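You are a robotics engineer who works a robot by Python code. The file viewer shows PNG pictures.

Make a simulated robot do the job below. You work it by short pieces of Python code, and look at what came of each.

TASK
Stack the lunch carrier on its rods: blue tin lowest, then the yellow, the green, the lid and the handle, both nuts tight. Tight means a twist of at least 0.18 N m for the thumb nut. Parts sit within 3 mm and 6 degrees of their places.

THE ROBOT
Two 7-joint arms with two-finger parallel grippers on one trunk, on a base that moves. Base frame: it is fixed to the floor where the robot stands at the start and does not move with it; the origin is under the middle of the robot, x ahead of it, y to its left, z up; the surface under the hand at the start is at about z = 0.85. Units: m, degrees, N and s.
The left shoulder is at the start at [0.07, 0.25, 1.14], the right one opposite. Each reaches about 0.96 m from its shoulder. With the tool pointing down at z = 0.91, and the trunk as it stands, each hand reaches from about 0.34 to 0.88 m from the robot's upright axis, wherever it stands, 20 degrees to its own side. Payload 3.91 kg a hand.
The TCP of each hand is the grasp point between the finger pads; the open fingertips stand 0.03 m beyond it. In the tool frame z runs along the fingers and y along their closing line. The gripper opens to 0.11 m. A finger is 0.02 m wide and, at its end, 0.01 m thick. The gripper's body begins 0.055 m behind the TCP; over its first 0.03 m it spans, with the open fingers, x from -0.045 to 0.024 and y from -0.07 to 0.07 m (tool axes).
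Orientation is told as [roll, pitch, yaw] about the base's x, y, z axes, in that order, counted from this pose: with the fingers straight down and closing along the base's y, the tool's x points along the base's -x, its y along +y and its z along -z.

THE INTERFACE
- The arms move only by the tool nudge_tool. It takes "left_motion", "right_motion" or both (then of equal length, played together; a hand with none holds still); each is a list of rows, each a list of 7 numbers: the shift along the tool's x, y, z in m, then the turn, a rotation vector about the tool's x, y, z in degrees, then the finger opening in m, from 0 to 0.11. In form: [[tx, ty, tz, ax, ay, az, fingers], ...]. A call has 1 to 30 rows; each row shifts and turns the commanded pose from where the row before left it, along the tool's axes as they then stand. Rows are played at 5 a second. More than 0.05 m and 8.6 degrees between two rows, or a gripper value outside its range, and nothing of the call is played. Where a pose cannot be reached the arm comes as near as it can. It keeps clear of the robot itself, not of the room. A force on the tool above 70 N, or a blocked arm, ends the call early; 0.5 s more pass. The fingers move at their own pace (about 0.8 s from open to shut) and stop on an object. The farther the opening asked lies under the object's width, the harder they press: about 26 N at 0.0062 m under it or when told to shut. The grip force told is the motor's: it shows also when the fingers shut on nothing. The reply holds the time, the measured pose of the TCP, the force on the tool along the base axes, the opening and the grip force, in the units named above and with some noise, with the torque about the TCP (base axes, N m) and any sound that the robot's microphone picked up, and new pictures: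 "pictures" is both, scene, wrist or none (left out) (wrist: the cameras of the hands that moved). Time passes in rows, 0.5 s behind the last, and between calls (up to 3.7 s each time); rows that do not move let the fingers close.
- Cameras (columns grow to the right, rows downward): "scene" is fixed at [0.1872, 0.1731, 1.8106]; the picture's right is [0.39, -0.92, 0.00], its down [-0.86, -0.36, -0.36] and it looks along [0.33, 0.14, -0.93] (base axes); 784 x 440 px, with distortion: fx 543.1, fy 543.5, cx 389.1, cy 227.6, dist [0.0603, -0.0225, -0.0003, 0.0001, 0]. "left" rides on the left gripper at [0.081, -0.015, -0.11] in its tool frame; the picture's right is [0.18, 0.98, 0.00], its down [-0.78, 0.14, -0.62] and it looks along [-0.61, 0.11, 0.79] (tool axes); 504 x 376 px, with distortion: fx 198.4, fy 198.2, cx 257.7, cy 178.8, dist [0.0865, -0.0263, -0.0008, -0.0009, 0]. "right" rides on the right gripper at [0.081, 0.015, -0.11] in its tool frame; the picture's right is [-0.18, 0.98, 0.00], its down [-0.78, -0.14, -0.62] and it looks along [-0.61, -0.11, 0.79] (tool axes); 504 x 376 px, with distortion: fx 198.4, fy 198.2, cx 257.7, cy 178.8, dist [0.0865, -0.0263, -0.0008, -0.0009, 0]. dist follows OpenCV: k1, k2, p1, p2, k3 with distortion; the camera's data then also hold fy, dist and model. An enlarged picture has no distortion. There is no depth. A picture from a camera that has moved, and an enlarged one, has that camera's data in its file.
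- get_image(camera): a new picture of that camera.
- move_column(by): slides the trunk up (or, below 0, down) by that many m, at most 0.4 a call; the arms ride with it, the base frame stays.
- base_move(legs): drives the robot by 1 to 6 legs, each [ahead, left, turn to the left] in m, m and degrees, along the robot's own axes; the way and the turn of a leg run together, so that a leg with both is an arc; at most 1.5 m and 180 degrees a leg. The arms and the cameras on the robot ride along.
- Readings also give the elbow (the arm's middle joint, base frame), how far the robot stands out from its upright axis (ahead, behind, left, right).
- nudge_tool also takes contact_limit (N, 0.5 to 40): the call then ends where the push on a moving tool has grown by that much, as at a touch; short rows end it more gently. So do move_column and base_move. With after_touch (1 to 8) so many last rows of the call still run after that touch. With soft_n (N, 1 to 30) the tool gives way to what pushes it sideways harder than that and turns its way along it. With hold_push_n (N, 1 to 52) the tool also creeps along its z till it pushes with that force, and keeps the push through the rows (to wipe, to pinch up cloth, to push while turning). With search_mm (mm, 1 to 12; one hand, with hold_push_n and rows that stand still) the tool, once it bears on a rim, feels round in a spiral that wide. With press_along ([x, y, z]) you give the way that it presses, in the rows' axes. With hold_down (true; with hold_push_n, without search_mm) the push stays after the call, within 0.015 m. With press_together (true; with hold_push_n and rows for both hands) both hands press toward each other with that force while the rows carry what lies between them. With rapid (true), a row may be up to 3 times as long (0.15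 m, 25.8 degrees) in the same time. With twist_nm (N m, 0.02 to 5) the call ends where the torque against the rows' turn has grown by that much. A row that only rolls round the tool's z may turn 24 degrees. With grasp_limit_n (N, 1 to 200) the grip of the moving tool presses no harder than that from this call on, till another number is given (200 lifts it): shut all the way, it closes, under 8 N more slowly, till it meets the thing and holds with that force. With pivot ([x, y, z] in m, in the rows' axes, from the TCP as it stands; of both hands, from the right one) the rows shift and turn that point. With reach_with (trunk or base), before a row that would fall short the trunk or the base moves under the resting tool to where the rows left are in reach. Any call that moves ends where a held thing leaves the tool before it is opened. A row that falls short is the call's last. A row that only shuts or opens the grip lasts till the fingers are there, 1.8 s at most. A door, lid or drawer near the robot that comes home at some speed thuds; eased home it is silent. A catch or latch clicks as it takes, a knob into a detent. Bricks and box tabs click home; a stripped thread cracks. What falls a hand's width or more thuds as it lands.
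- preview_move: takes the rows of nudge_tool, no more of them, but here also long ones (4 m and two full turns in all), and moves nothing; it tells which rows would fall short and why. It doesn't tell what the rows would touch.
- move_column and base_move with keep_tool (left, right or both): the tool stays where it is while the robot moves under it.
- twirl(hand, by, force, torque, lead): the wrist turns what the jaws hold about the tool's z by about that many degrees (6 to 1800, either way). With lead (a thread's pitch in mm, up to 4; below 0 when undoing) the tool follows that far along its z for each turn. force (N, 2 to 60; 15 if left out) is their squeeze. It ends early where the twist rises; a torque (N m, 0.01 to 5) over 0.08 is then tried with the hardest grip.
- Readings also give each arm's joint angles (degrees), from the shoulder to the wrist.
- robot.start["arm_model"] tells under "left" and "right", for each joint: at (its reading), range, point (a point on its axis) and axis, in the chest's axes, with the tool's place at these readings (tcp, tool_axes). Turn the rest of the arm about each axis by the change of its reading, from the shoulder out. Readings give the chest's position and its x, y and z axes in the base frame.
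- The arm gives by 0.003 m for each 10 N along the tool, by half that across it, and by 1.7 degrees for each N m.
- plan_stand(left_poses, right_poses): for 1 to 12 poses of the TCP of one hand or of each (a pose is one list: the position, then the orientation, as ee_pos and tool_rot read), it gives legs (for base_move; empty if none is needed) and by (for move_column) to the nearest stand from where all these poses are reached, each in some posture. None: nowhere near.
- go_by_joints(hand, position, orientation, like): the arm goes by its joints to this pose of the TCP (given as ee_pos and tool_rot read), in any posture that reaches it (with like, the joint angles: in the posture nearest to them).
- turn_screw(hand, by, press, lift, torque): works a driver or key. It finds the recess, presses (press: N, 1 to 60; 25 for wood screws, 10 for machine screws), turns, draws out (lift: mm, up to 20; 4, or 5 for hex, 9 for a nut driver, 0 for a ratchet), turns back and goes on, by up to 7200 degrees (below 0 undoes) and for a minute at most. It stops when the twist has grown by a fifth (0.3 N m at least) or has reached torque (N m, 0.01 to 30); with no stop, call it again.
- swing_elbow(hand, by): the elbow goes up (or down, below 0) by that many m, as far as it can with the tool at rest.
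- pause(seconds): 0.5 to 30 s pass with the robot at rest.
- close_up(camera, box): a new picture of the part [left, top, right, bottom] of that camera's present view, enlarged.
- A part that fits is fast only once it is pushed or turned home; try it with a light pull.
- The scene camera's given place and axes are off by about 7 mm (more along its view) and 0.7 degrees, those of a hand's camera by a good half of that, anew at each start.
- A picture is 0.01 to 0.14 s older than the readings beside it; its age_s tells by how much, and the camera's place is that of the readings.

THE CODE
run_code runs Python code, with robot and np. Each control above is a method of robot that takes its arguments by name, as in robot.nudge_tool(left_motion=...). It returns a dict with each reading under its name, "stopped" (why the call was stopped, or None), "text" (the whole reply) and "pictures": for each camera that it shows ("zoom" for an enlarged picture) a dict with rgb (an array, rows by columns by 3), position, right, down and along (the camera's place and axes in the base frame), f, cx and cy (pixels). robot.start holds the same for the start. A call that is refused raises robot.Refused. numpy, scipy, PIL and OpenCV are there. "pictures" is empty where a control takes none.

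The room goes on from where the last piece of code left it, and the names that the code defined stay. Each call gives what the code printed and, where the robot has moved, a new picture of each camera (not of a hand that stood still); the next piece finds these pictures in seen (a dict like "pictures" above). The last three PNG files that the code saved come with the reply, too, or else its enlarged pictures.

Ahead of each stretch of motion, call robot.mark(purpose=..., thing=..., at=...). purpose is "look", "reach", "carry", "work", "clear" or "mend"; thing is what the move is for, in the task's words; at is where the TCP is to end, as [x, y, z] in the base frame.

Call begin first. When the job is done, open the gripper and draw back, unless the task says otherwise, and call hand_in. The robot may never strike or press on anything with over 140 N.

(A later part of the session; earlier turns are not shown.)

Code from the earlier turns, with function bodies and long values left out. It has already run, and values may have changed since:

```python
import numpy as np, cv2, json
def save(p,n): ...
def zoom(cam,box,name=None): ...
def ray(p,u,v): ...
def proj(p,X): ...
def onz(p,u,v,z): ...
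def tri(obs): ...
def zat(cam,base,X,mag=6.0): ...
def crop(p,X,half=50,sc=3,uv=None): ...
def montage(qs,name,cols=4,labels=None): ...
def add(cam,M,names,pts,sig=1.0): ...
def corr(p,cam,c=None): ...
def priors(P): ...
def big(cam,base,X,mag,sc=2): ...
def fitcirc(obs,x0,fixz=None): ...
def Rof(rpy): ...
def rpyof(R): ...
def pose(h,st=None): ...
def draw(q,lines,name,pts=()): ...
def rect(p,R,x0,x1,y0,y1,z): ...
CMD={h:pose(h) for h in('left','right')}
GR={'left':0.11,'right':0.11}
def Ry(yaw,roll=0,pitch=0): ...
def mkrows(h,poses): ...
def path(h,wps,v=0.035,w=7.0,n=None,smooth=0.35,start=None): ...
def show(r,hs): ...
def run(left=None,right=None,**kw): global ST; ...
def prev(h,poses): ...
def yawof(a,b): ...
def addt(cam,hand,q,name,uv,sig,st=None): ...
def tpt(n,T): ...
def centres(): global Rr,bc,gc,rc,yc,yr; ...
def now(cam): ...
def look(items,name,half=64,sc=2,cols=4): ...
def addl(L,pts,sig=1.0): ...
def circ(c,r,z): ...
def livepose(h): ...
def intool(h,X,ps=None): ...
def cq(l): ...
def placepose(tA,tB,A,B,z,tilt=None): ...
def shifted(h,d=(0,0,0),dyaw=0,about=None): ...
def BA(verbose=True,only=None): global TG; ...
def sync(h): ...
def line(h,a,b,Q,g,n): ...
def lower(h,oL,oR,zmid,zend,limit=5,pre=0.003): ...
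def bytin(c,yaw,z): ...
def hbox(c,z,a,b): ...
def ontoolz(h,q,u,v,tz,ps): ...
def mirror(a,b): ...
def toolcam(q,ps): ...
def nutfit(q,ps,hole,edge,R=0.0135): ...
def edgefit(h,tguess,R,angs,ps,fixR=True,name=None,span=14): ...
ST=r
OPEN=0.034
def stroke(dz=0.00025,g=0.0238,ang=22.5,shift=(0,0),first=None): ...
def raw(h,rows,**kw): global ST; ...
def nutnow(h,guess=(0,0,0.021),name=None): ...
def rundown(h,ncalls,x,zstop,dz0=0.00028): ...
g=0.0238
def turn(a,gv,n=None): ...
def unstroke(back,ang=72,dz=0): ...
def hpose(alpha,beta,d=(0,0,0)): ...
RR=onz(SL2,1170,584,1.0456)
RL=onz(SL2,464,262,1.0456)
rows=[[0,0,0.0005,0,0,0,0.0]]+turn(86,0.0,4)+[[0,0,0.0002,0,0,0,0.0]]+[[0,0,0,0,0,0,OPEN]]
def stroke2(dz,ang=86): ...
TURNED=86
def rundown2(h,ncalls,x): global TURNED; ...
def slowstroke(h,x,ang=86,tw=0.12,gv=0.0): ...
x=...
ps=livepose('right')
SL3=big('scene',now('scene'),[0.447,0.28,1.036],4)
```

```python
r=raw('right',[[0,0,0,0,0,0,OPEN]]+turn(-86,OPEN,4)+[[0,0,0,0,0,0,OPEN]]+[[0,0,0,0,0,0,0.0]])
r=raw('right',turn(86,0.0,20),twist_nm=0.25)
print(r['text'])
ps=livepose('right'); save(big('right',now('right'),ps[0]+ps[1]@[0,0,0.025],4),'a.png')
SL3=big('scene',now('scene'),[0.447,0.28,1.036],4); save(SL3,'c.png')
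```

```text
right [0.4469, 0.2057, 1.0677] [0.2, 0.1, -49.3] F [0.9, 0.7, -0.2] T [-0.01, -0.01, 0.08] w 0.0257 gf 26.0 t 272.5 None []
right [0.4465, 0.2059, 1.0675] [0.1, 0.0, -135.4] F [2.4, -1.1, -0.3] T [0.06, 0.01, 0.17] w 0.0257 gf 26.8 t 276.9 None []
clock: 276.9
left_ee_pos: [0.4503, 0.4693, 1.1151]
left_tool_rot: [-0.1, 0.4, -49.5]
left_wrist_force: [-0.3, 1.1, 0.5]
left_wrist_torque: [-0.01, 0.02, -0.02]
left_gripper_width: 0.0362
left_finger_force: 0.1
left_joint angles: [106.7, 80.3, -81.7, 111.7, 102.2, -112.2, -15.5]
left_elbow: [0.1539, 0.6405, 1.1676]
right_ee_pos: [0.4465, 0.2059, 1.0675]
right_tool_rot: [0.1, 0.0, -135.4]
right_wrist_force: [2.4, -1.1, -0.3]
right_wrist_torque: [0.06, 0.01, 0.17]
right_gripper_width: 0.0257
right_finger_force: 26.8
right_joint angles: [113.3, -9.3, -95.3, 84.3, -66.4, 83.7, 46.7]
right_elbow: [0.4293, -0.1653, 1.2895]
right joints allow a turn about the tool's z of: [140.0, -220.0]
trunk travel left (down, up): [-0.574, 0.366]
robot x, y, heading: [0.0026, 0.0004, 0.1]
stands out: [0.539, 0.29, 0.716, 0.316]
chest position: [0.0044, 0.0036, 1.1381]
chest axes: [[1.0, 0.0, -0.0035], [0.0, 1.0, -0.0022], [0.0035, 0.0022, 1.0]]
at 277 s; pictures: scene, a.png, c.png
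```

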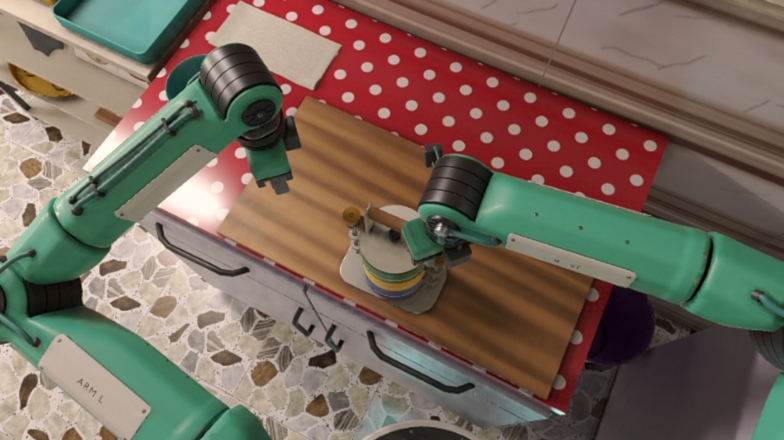

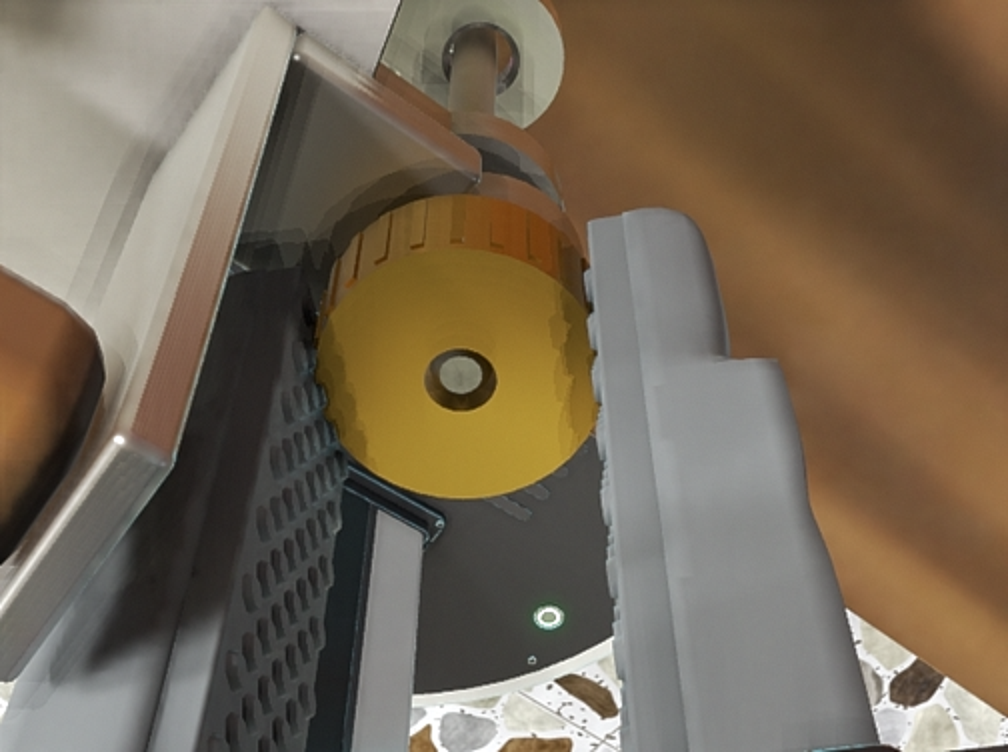

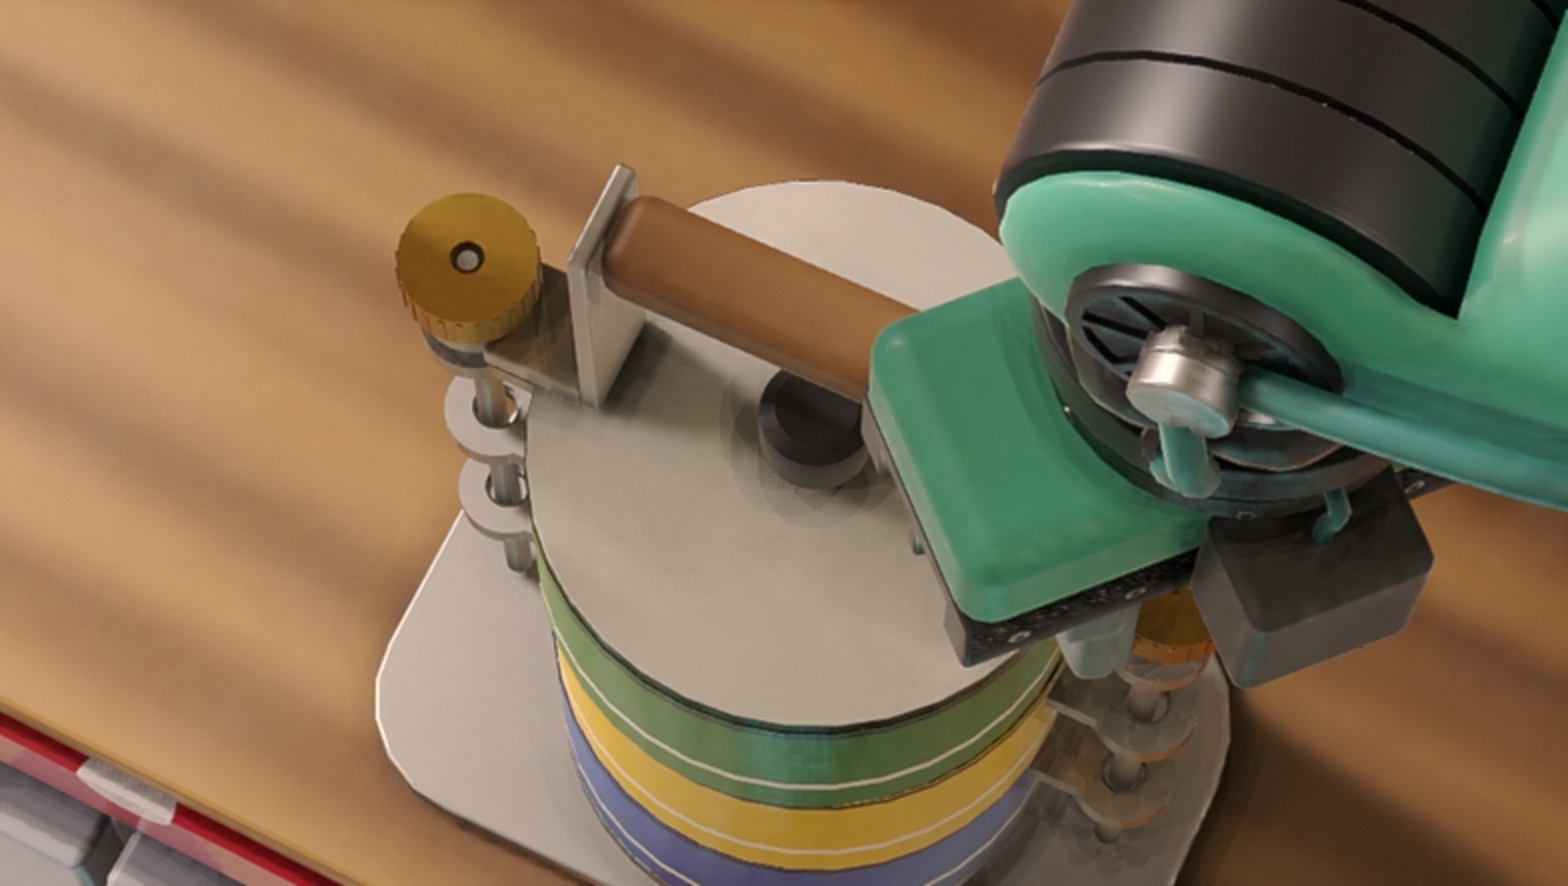

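```python
def tipdepth(h,name=None):
    ps=livepose(h)
    an=list(range(-32,33,8))+list(range(125,236,8))
    x,e=edgefit(h,[0,0,0.021],0.0135,an,ps,span=22); x,e=edgefit(h,x,0.0135,an,ps,span=6)
    q=big(h,now(h),ps[0]+ps[1]@x,6,sc=2); t=toolcam(q,ps)
    c=crop(q,ps[0]+ps[1]@x,half=70,sc=4)
    if name: save(c,name)
    return x,c,toolcam(c,ps)
x,c0,t0=tipdepth('right')
r=raw('right',[[0,0,0,0,0,0,OPEN]]+turn(-86,OPEN,4)+[[0,0,0.0002,0,0,0,OPEN]]+[[0,0,0,0,0,0,0.0]]+[[0,0,0,0,0,0,0.0]])
b=r['right_wrist_torque'][2]
r=raw('right',turn(86,0.0,20),twist_nm=float(0.27-np.clip(b,-0.03,0.08)))
print([l for l in r['text'].split('\n') if 'stop' in l or 'sound' in l])
x1,c1,t1=tipdepth('right'); print(x,x1)
montage([c0,c1],'a.png',cols=2)
SL3=big('scene',now('scene'),[0.447,0.28,1.036],4); save(SL3,'c.png')
```

```text
right [0.4465, 0.2062, 1.0676] [0.3, 0.0, -49.4] F [-1.1, -1.2, -0.7] T [0.07, -0.04, 0.01] w 0.0259 gf 26.3 t 279.7 None []
right [0.4464, 0.2063, 1.0676] [0.2, 0.0, -132.2] F [0.3, 0.8, -0.4] T [0.02, -0.02, -0.05] w 0.0251 gf 25.6 t 286.4 stopped in row 20 (right hand): the torque grew by the amount asked; the commanded pose is now the measured one []
['stopped in row 20 (right hand): the torque grew by the amount asked; the commanded pose is now the measured one']
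[-0.     -0.0002  0.0212] [-0.0004  0.      0.0203]
at 286 s; pictures: scene, right, a.png, c.png
```

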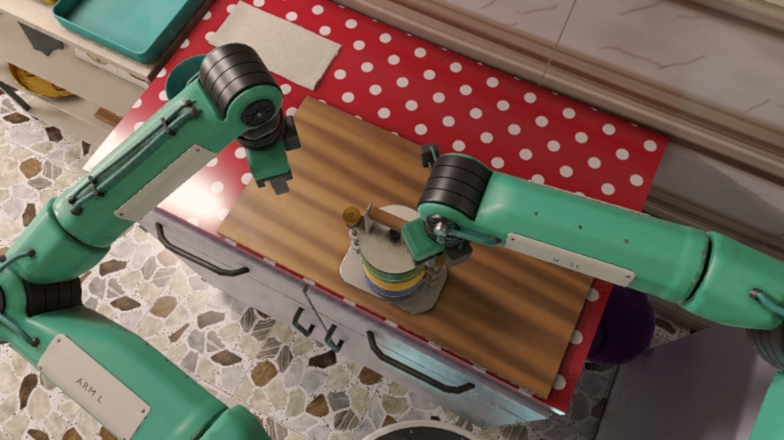

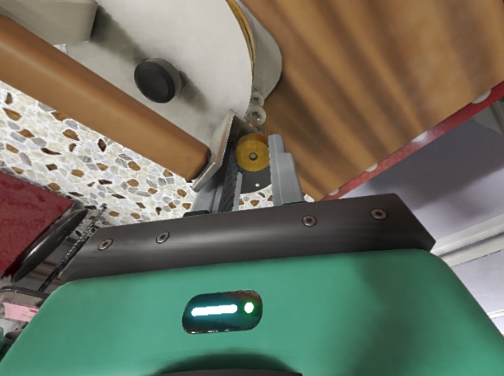

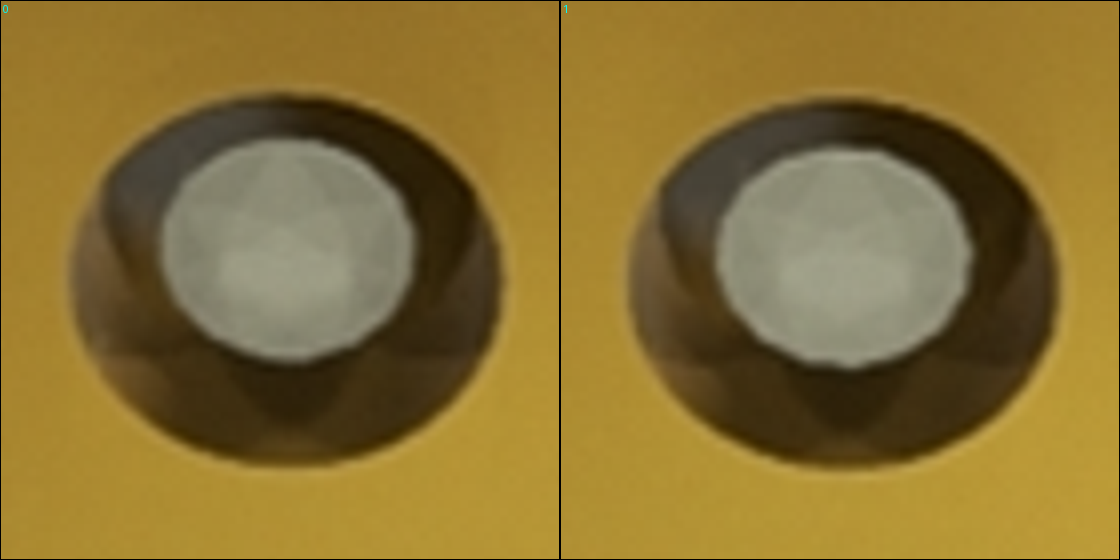

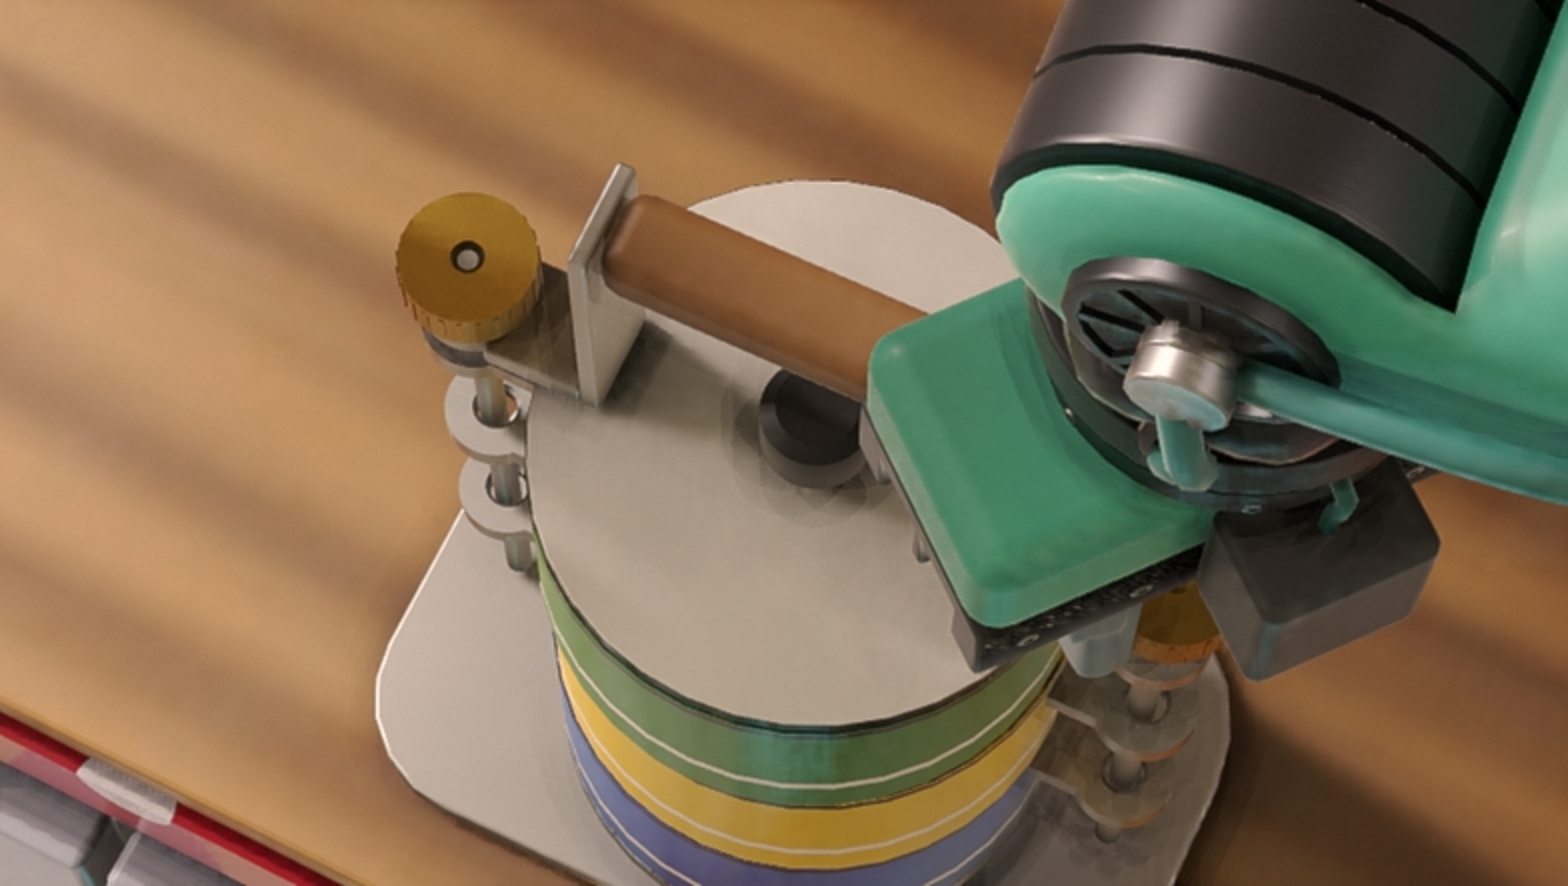

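```python
Ts=[]
for a in (1.5,1.5,1.5):
    r=raw('right',[[0,0,0,0,0,a,0.0]]); Ts.append(r['right_wrist_torque'][2])
    if Ts[-1]>0.33: break
print(Ts)
x2,c2,t2=tipdepth('right'); montage([c1,c2],'a.png',cols=2)
```

```text
right [0.4464, 0.2063, 1.0676] [0.1, 0.1, -132.8] F [3.0, -0.5, 0.7] T [0.09, 0.01, 0.29] w 0.0251 gf 26.5 t 287.0 None []
right [0.4464, 0.2063, 1.0676] [0.0, 0.0, -134.3] F [2.8, -1.3, 0.3] T [0.04, -0.06, 0.31] w 0.0251 gf 25.8 t 287.5 None []
right [0.4463, 0.2063, 1.0676] [0.0, -0.1, -136.0] F [2.2, -1.7, 1.4] T [0.04, 0.02, 0.29] w 0.0251 gf 26.0 t 288.0 None []
[0.29, 0.31, 0.29]
at 288 s; pictures: scene, right, a.png
```

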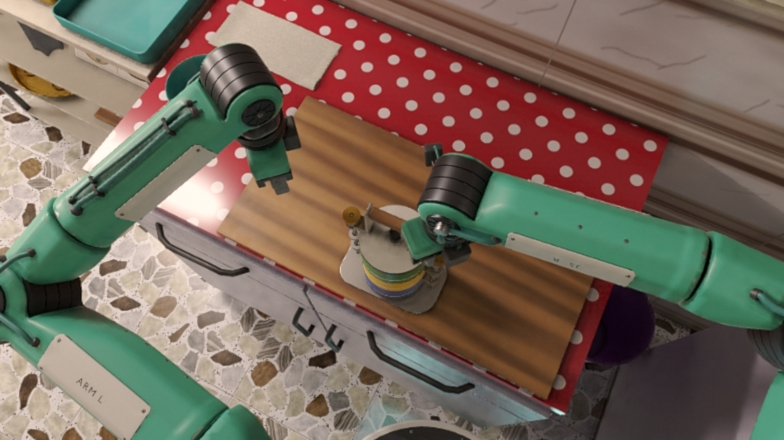

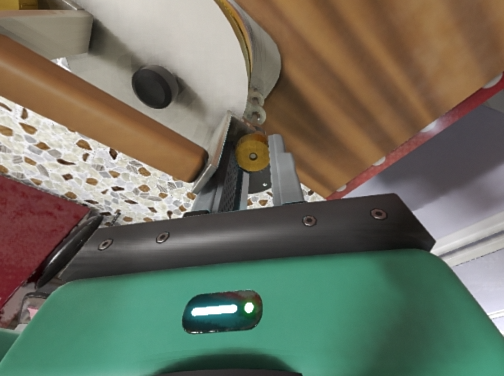

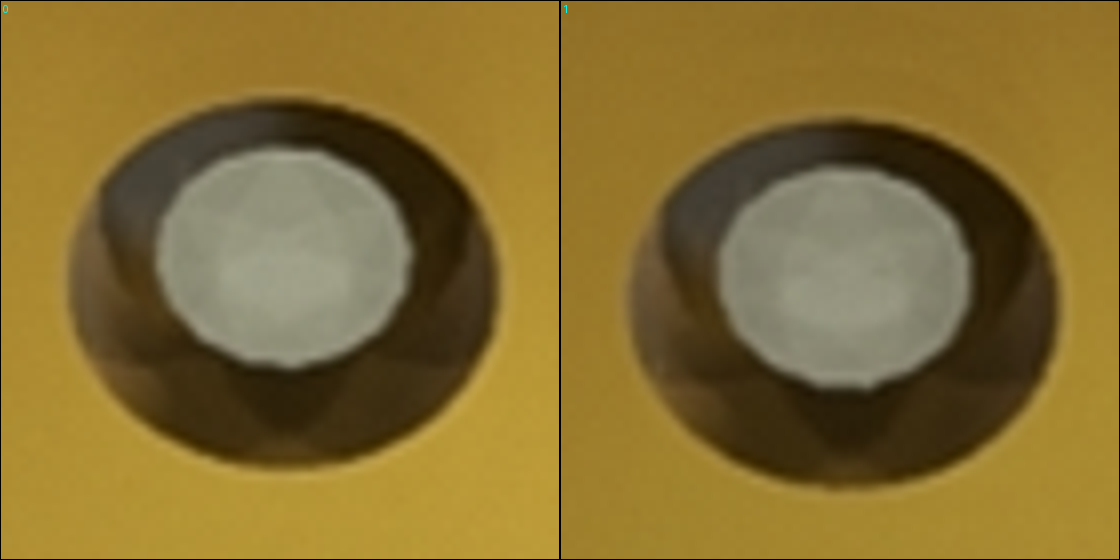

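```python
RL=onz(SL3,467,259,1.0456); print(RL)
rp=np.array([0.43,0.03,1.13])
robot.mark(purpose='clear',thing='second nut',at=rp.tolist())
r=raw('right',[[0,0,0,0,0,-0.6,0.0],[0,0,0,0,0,0,OPEN]])
sync('right'); GR['right']=OPEN; sync('left')
q,Q=CMD['right']
PR=path('right',[(q+[0,-0.001,0.028],Ry(-130),0.036),(np.array([0.44,0.12,1.125]),Ry(-120),0.06),(rp,Ry(-115),0.08)],v=0.028)
Rn1=Ry(-55); hv=np.array([RL[0],RL[1],1.088])
PL=[(CMD['left'][0],CMD['left'][1],GR['left'])]*3+path('left',[(hv+[0,0.03,0.01],Rn1,0.036),(hv,Rn1,0.036)],v=0.022)
print(len(PL),len(PR))
robot.mark(purpose='reach',thing='first nut',at=[float(RL[0]),float(RL[1]),1.068])
r=run(left=PL,right=PR)
ps=livepose('left'); tg=intool('left',[RL[0],RL[1],1.0468],ps); print(tg)
x,e,X=nutnow('left',tg,name='a.png'); print(x,e,X)
SL4=big('scene',now('scene'),[0.447,0.26,1.036],4); save(SL4,'c.png')
```

```text
[0.4517 0.3543 1.0456]
right [0.4461, 0.2066, 1.0677] [0.1, 0.1, -135.8] F [-0.3, 0.9, 0.0] T [-0.01, 0.0, 0.0] w 0.0343 gf 0.1 t 288.9 None []
10 9
left pos [0.451  0.352  1.0877] rot [0.1, 0.2, -54.9] err mm [-0.7 -2.3 -0.3] F [-0.1, 1.0, -0.6] T [-0.01, -0.01, -0.03] w 0.0362 gf 0.0 q [105.0, 70.9, -83.7, 121.1, 104.8, -104.9, -2.5]
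right pos [0.4317 0.0314 1.1294] rot [0.1, -0.1, -114.6] err mm [ 1.7  1.4 -0.6] F [0.1, -0.9, 0.0] T [-0.01, 0.01, 0.0] w 0.0795 gf 0.1 q [115.3, 15.9, -88.3, 107.5, -64.3, 90.9, 26.8]
t 291.7 stopped: None | left joints allow a turn about the tool's z of: [170.0, -170.0] / right joints allow a turn about the tool's z of: [200.0, -200.0]
[0.0005 0.003  0.041 ]
[-0.0003  0.0008  0.041 ] 0.02 [0.4503 0.3523 1.0468]
at 292 s; pictures: scene, right, left, a.png, c.png
```

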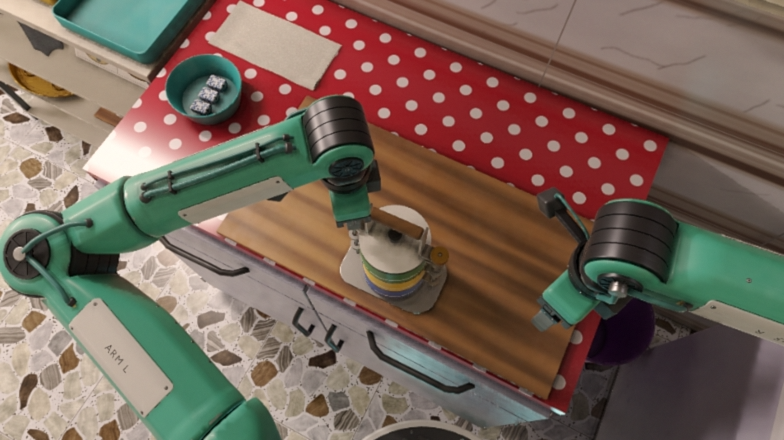

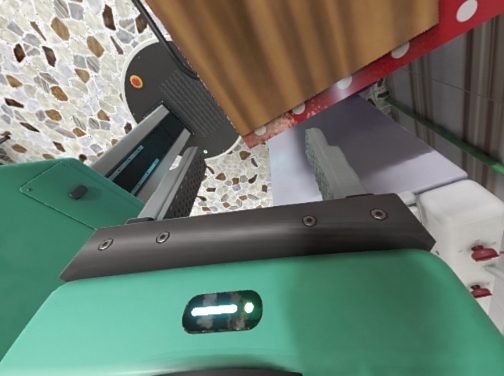

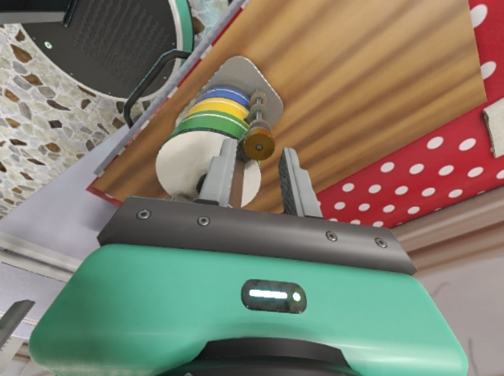

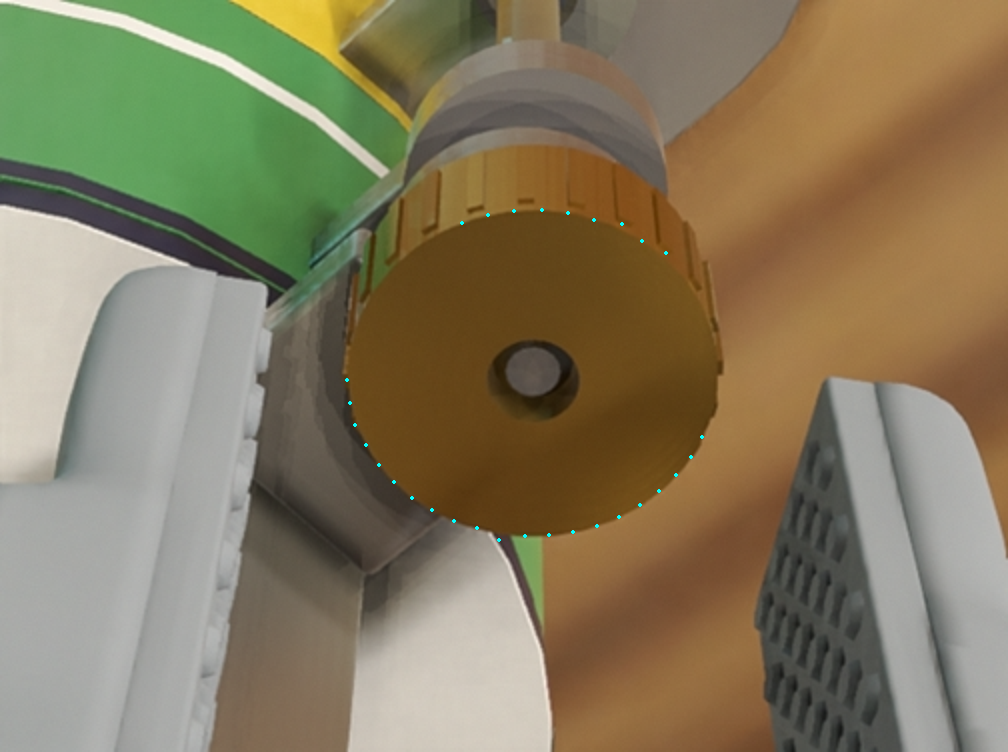

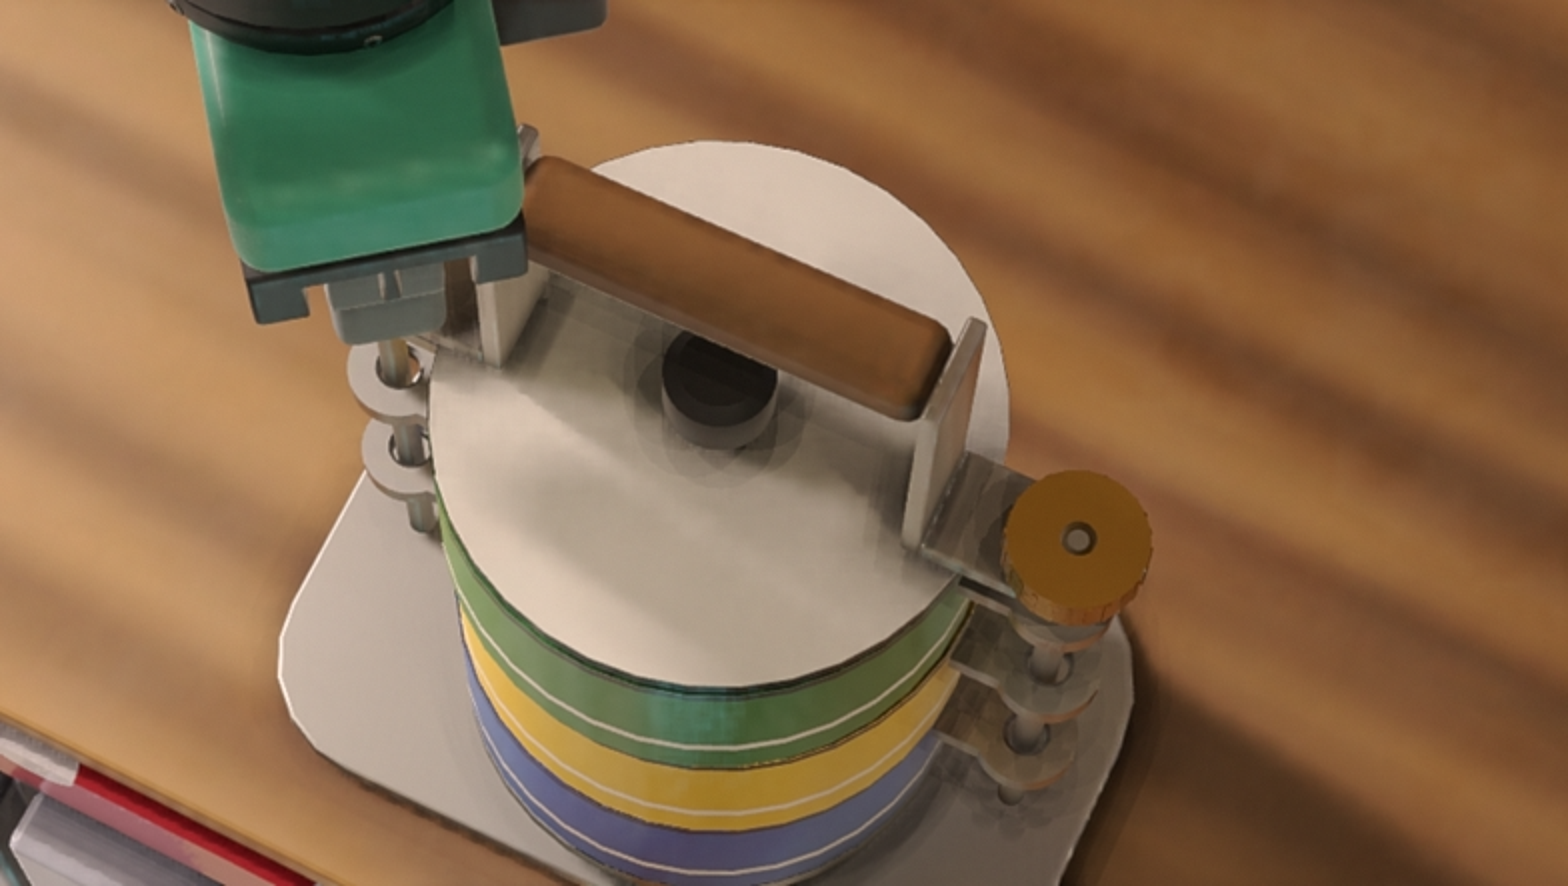

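```python
r=raw('left',[[-0.0002,0.0006,0.005,0,0,0,0.036],[0,0,0.008,0,0,0,0.036],[0,0,0.005,0,0,0,0.035],[0,0,0.002,0,0,0,OPEN]])
x,e,X=nutnow('left'); print(x,e)
if np.abs(x-[0,0,0.021]).max()<0.002:
    robot.mark(purpose='work',thing='first nut',at=[float(RL[0]),float(RL[1]),1.0675])
    d=(x-[0,0,0.0208])*0.8
    r=raw('left',[[d[0],d[1],d[2],0,0,0,OPEN],[0,0,0,0,0,0,0.0],[0,0,0,0,0,0,0.0]])
    b=r['left_wrist_torque'][2]
    r=raw('left',turn(78,0.0,14),twist_nm=float(0.27-np.clip(b,-0.03,0.08)))
    print([l for l in r['text'].split('\n') if 'stop' in l or 'sound' in l])
    xa,ca,ta=tipdepth('left','a.png'); print(xa)
    SL4=big('scene',now('scene'),[0.447,0.26,1.036],4); save(SL4,'c.png')
```

```text
left [0.4521, 0.3555, 1.0686] [-0.1, 0.1, -54.8] F [-0.3, 1.0, -0.8] T [0.01, 0.02, -0.01] w 0.0343 gf 0.1 t 292.9 None []
[-0.001  -0.0009  0.0218] 0.02
left [0.452, 0.3546, 1.0666] [-0.2, 0.1, -54.8] F [-2.2, 0.8, 0.3] T [0.02, 0.03, 0.0] w 0.0261 gf 25.3 t 293.8 None []
left [0.4517, 0.3543, 1.067] [-0.1, 0.2, -132.7] F [0.9, 2.3, 0.1] T [-0.04, -0.04, 0.18] w 0.0261 gf 26.0 t 297.0 None []
[]
[-0.0005  0.      0.0203]
at 297 s; pictures: scene, left, a.png, c.png
```

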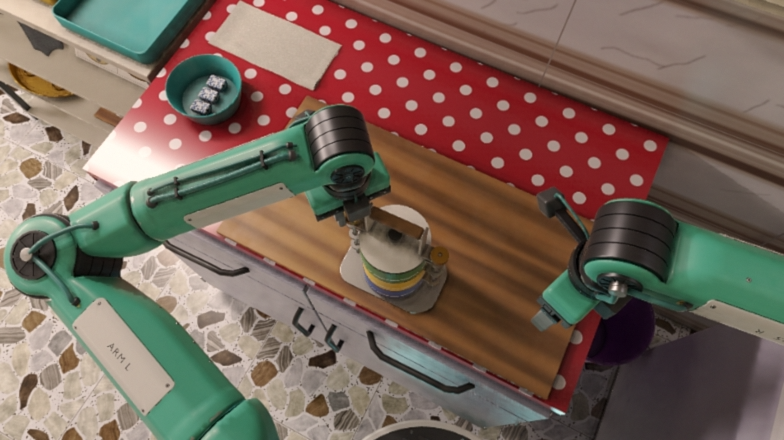

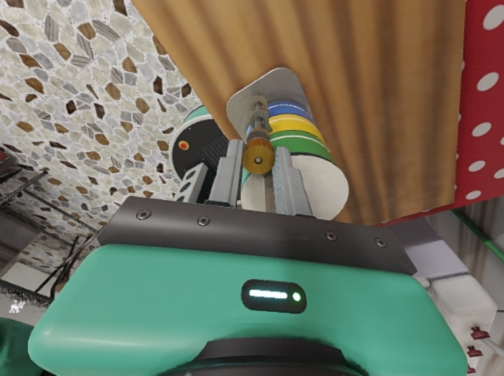

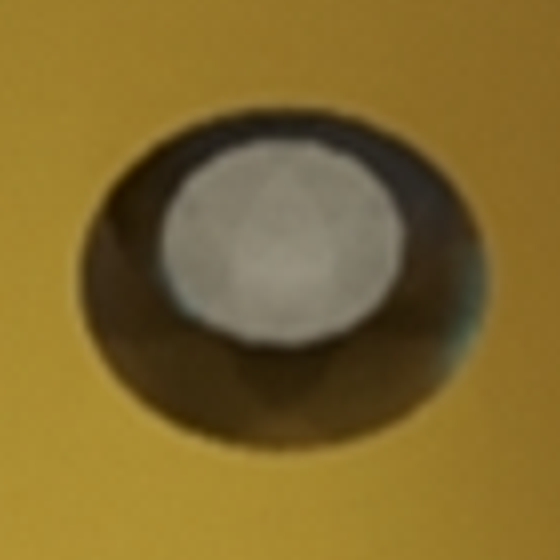

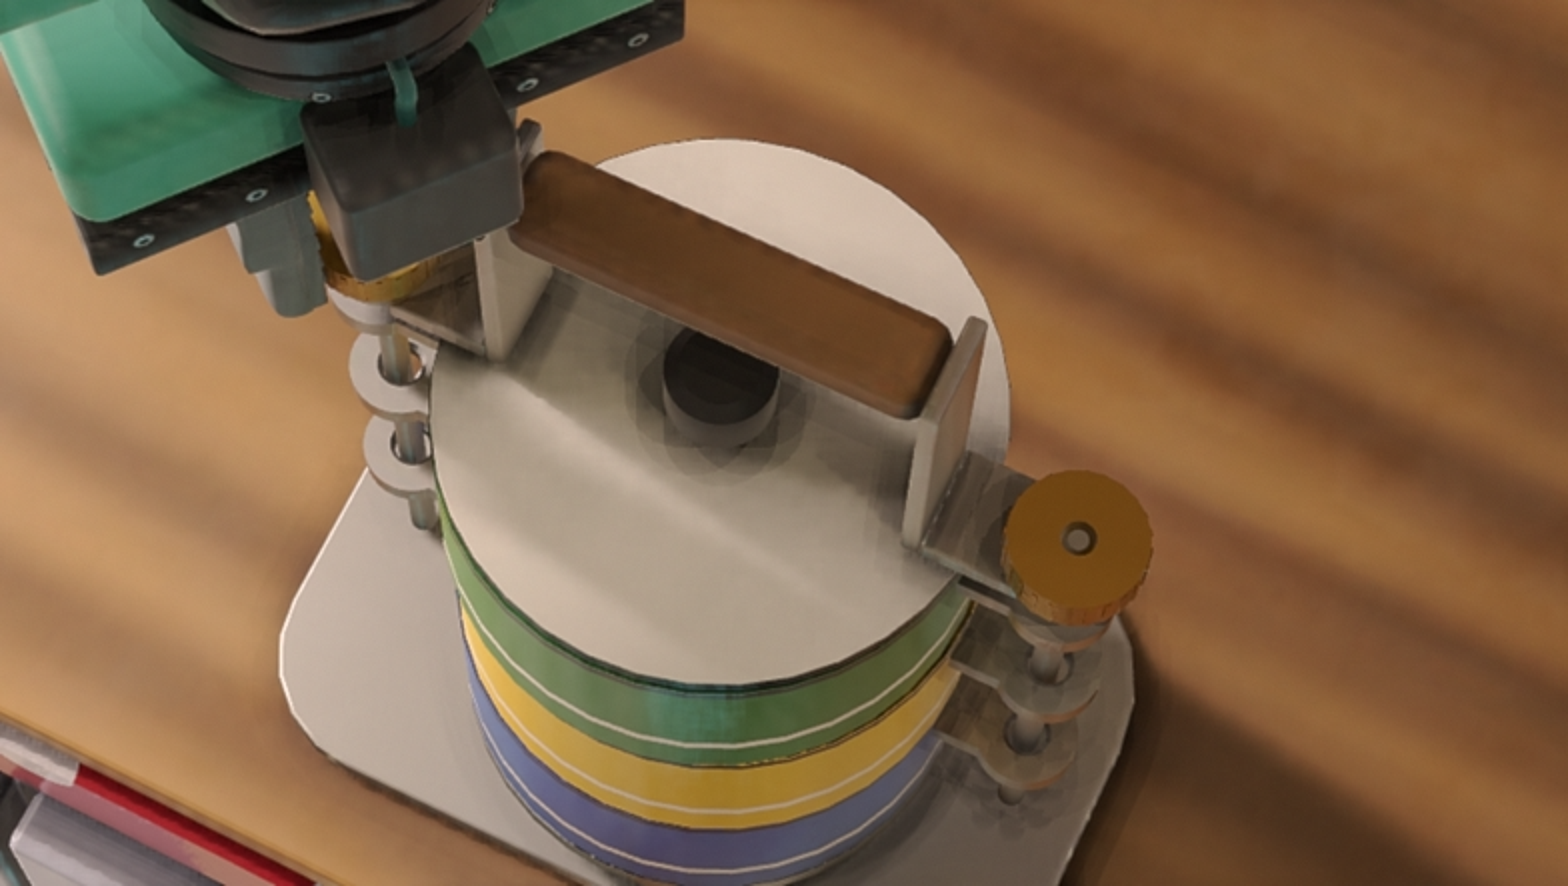

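```python
r=raw('left',[[0,0,0,0,0,0,OPEN]]+turn(-78,OPEN,4)+[[0,0,0,0,0,0,OPEN]]+[[0,0,0,0,0,0,0.0]]+[[0,0,0,0,0,0,0.0]])
b=r['left_wrist_torque'][2]
r=raw('left',turn(78,0.0,18),twist_nm=float(0.26-np.clip(b,-0.03,0.08)))
print([l for l in r['text'].split('\n') if 'stop' in l or 'sound' in l])
Ts=[]
for a in (1.5,1.5):
    r=raw('left',[[0,0,0,0,0,a,0.0]]); Ts.append(r['left_wrist_torque'][2])
    if Ts[-1]>0.33: break
print(Ts)
xb,cb,tb=tipdepth('left'); print(xb); montage([ca,cb],'a.png',cols=2)
SL5=big('scene',now('scene'),[0.447,0.26,1.036],4); save(SL5,'c.png')
```

```text
left [0.4513, 0.3542, 1.0674] [-0.3, -0.1, -55.1] F [-0.5, -1.7, 0.1] T [-0.09, 0.05, 0.01] w 0.0255 gf 26.0 t 299.5 None []
left [0.4514, 0.354, 1.0672] [-0.1, -0.3, -105.4] F [-0.3, -1.6, 0.1] T [0.0, -0.01, -0.17] w 0.0256 gf 26.2 t 304.0 stopped in row 13 (left hand): the torque grew by the amount asked; the commanded pose is now the measured one []
['stopped in row 13 (left hand): the torque grew by the amount asked; the commanded pose is now the measured one']
left [0.4514, 0.354, 1.0672] [-0.2, -0.2, -106.1] F [1.5, 0.7, 0.0] T [0.06, 0.0, 0.25] w 0.0256 gf 25.7 t 304.8 None []
left [0.4514, 0.3541, 1.0672] [-0.2, -0.4, -107.8] F [-0.6, -0.9, 0.9] T [0.02, 0.03, 0.3] w 0.0256 gf 26.3 t 305.2 None []
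[0.25, 0.3]
[-0.0002  0.0001  0.0212]
at 305 s; pictures: scene, left, a.png, c.png
```

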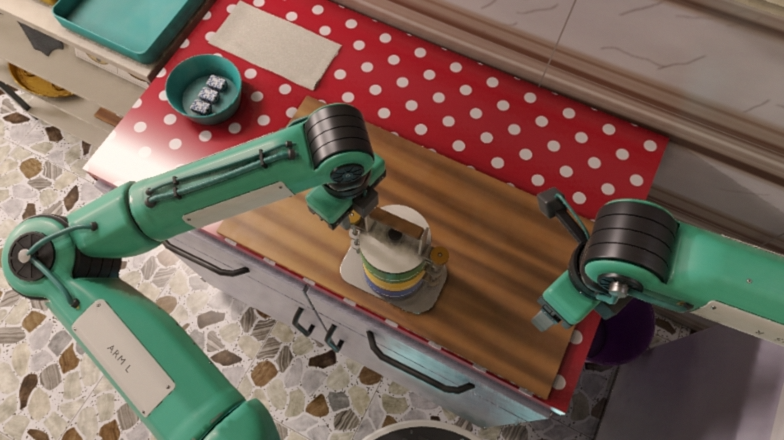

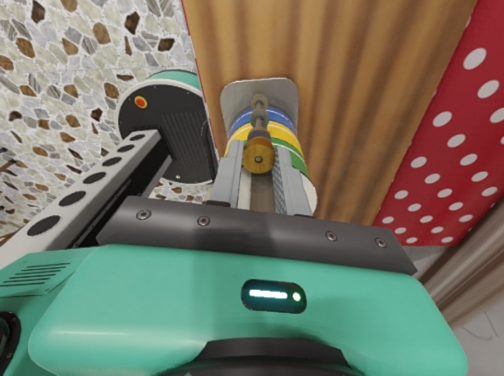

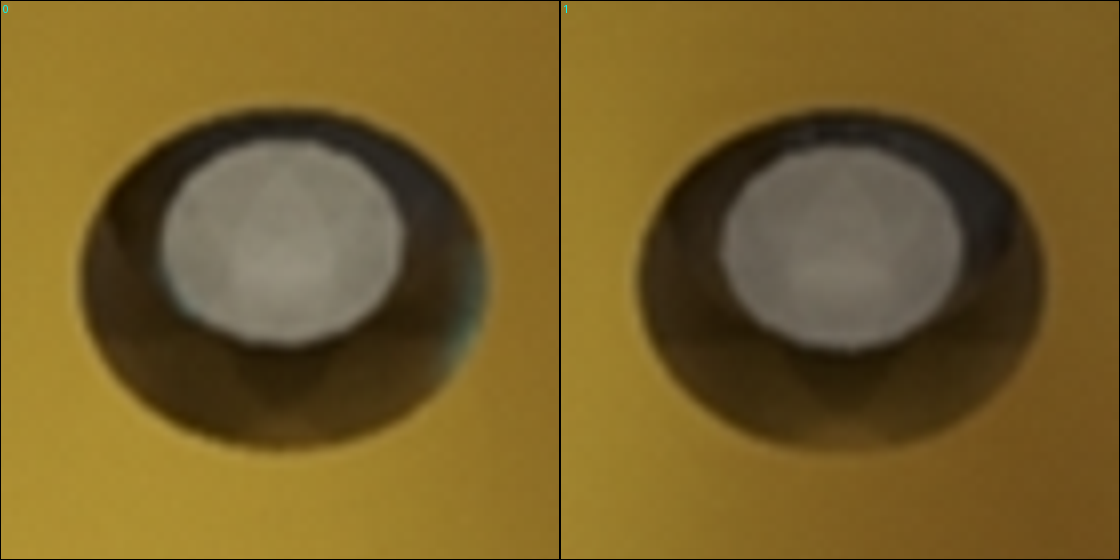

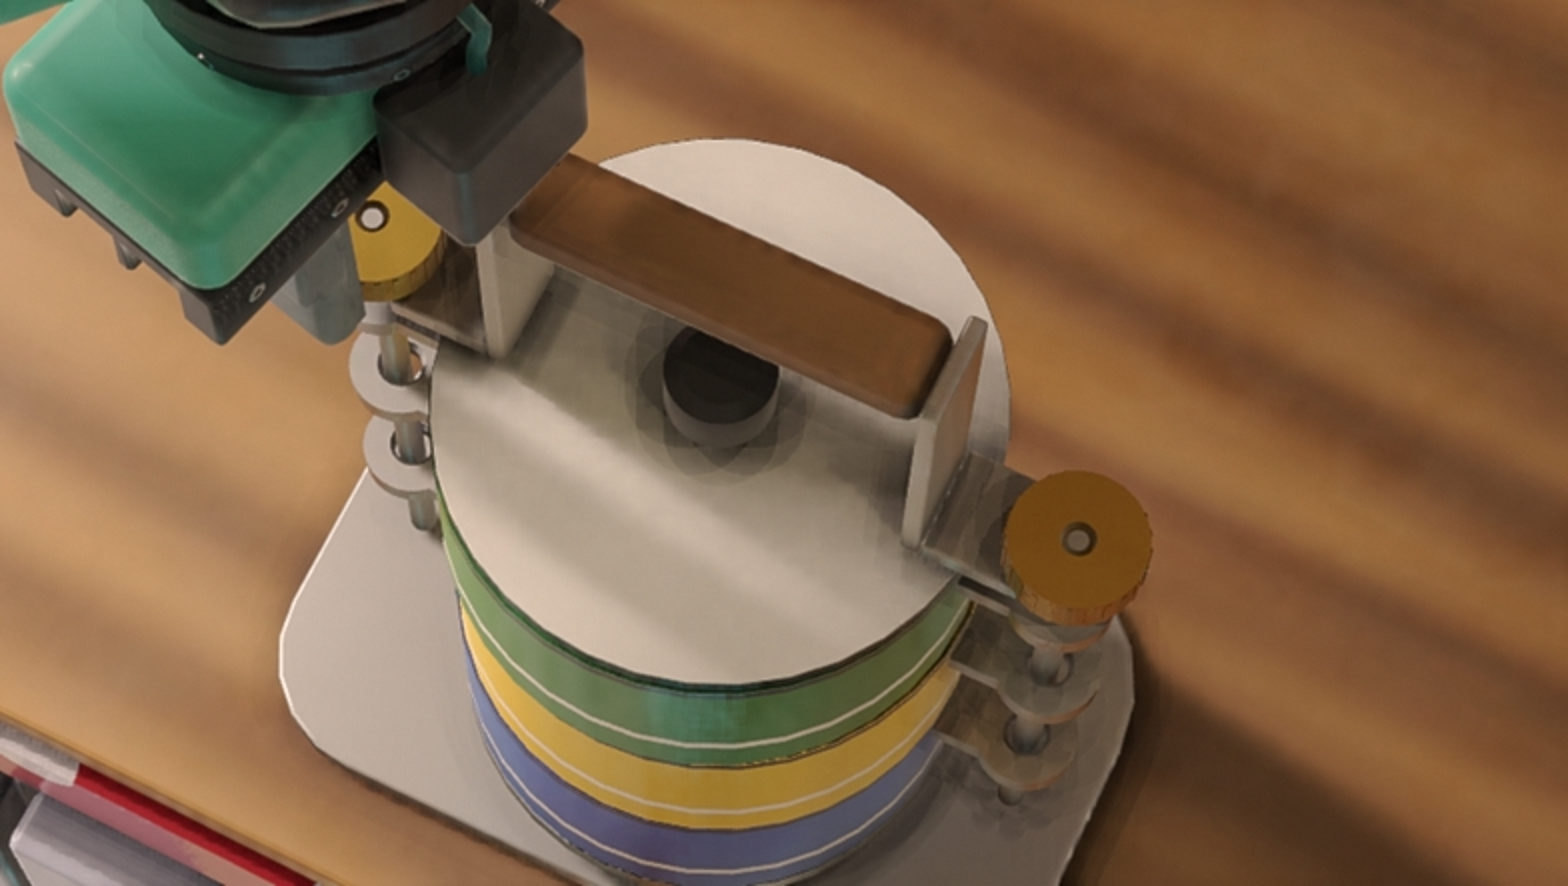

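```python
lp=np.array([0.45,0.50,1.125])
robot.mark(purpose='clear',thing='first nut',at=lp.tolist())
r=raw('left',[[0,0,0,0,0,-0.4,0.0],[0,0,0,0,0,0,0.04]])
sync('left'); GR['left']=0.04
q,Q=CMD['left']
r=run(left=path('left',[(q+[0,0.003,0.028],Q,0.042),(np.array([0.45,0.42,1.118]),Ry(-80),0.06),(lp,Ry(-50),0.08)],v=0.028))
SF=big('scene',now('scene'),[0.447,0.28,1.0],4)
RLf=onz(SF,*proj(SF,RL),1.0456)
save(SF,'a.png'); LF=big('left',now('left'),[0.447,0.30,0.96],3); save(LF,'b.png')
```

```text
left [0.4518, 0.3538, 1.0669] [0.1, -0.1, -107.6] F [-0.2, -0.3, 0.3] T [-0.02, -0.01, 0.0] w 0.0406 gf 0.0 t 305.8 None []
left pos [0.4514 0.5008 1.125 ] rot [-0.3, 0.2, -50.3] err mm [1.4 0.8 0. ] F [-0.1, -0.1, -0.2] T [-0.03, 0.0, 0.0] w 0.0802 gf 0.1 q [104.8, 81.4, -78.1, 107.7, 100.8, -114.6, -21.5]
t 308.7 stopped: None | left joints allow a turn about the tool's z of: [150.0, -190.0]
at 309 s; pictures: scene, left, a.png, b.png
```

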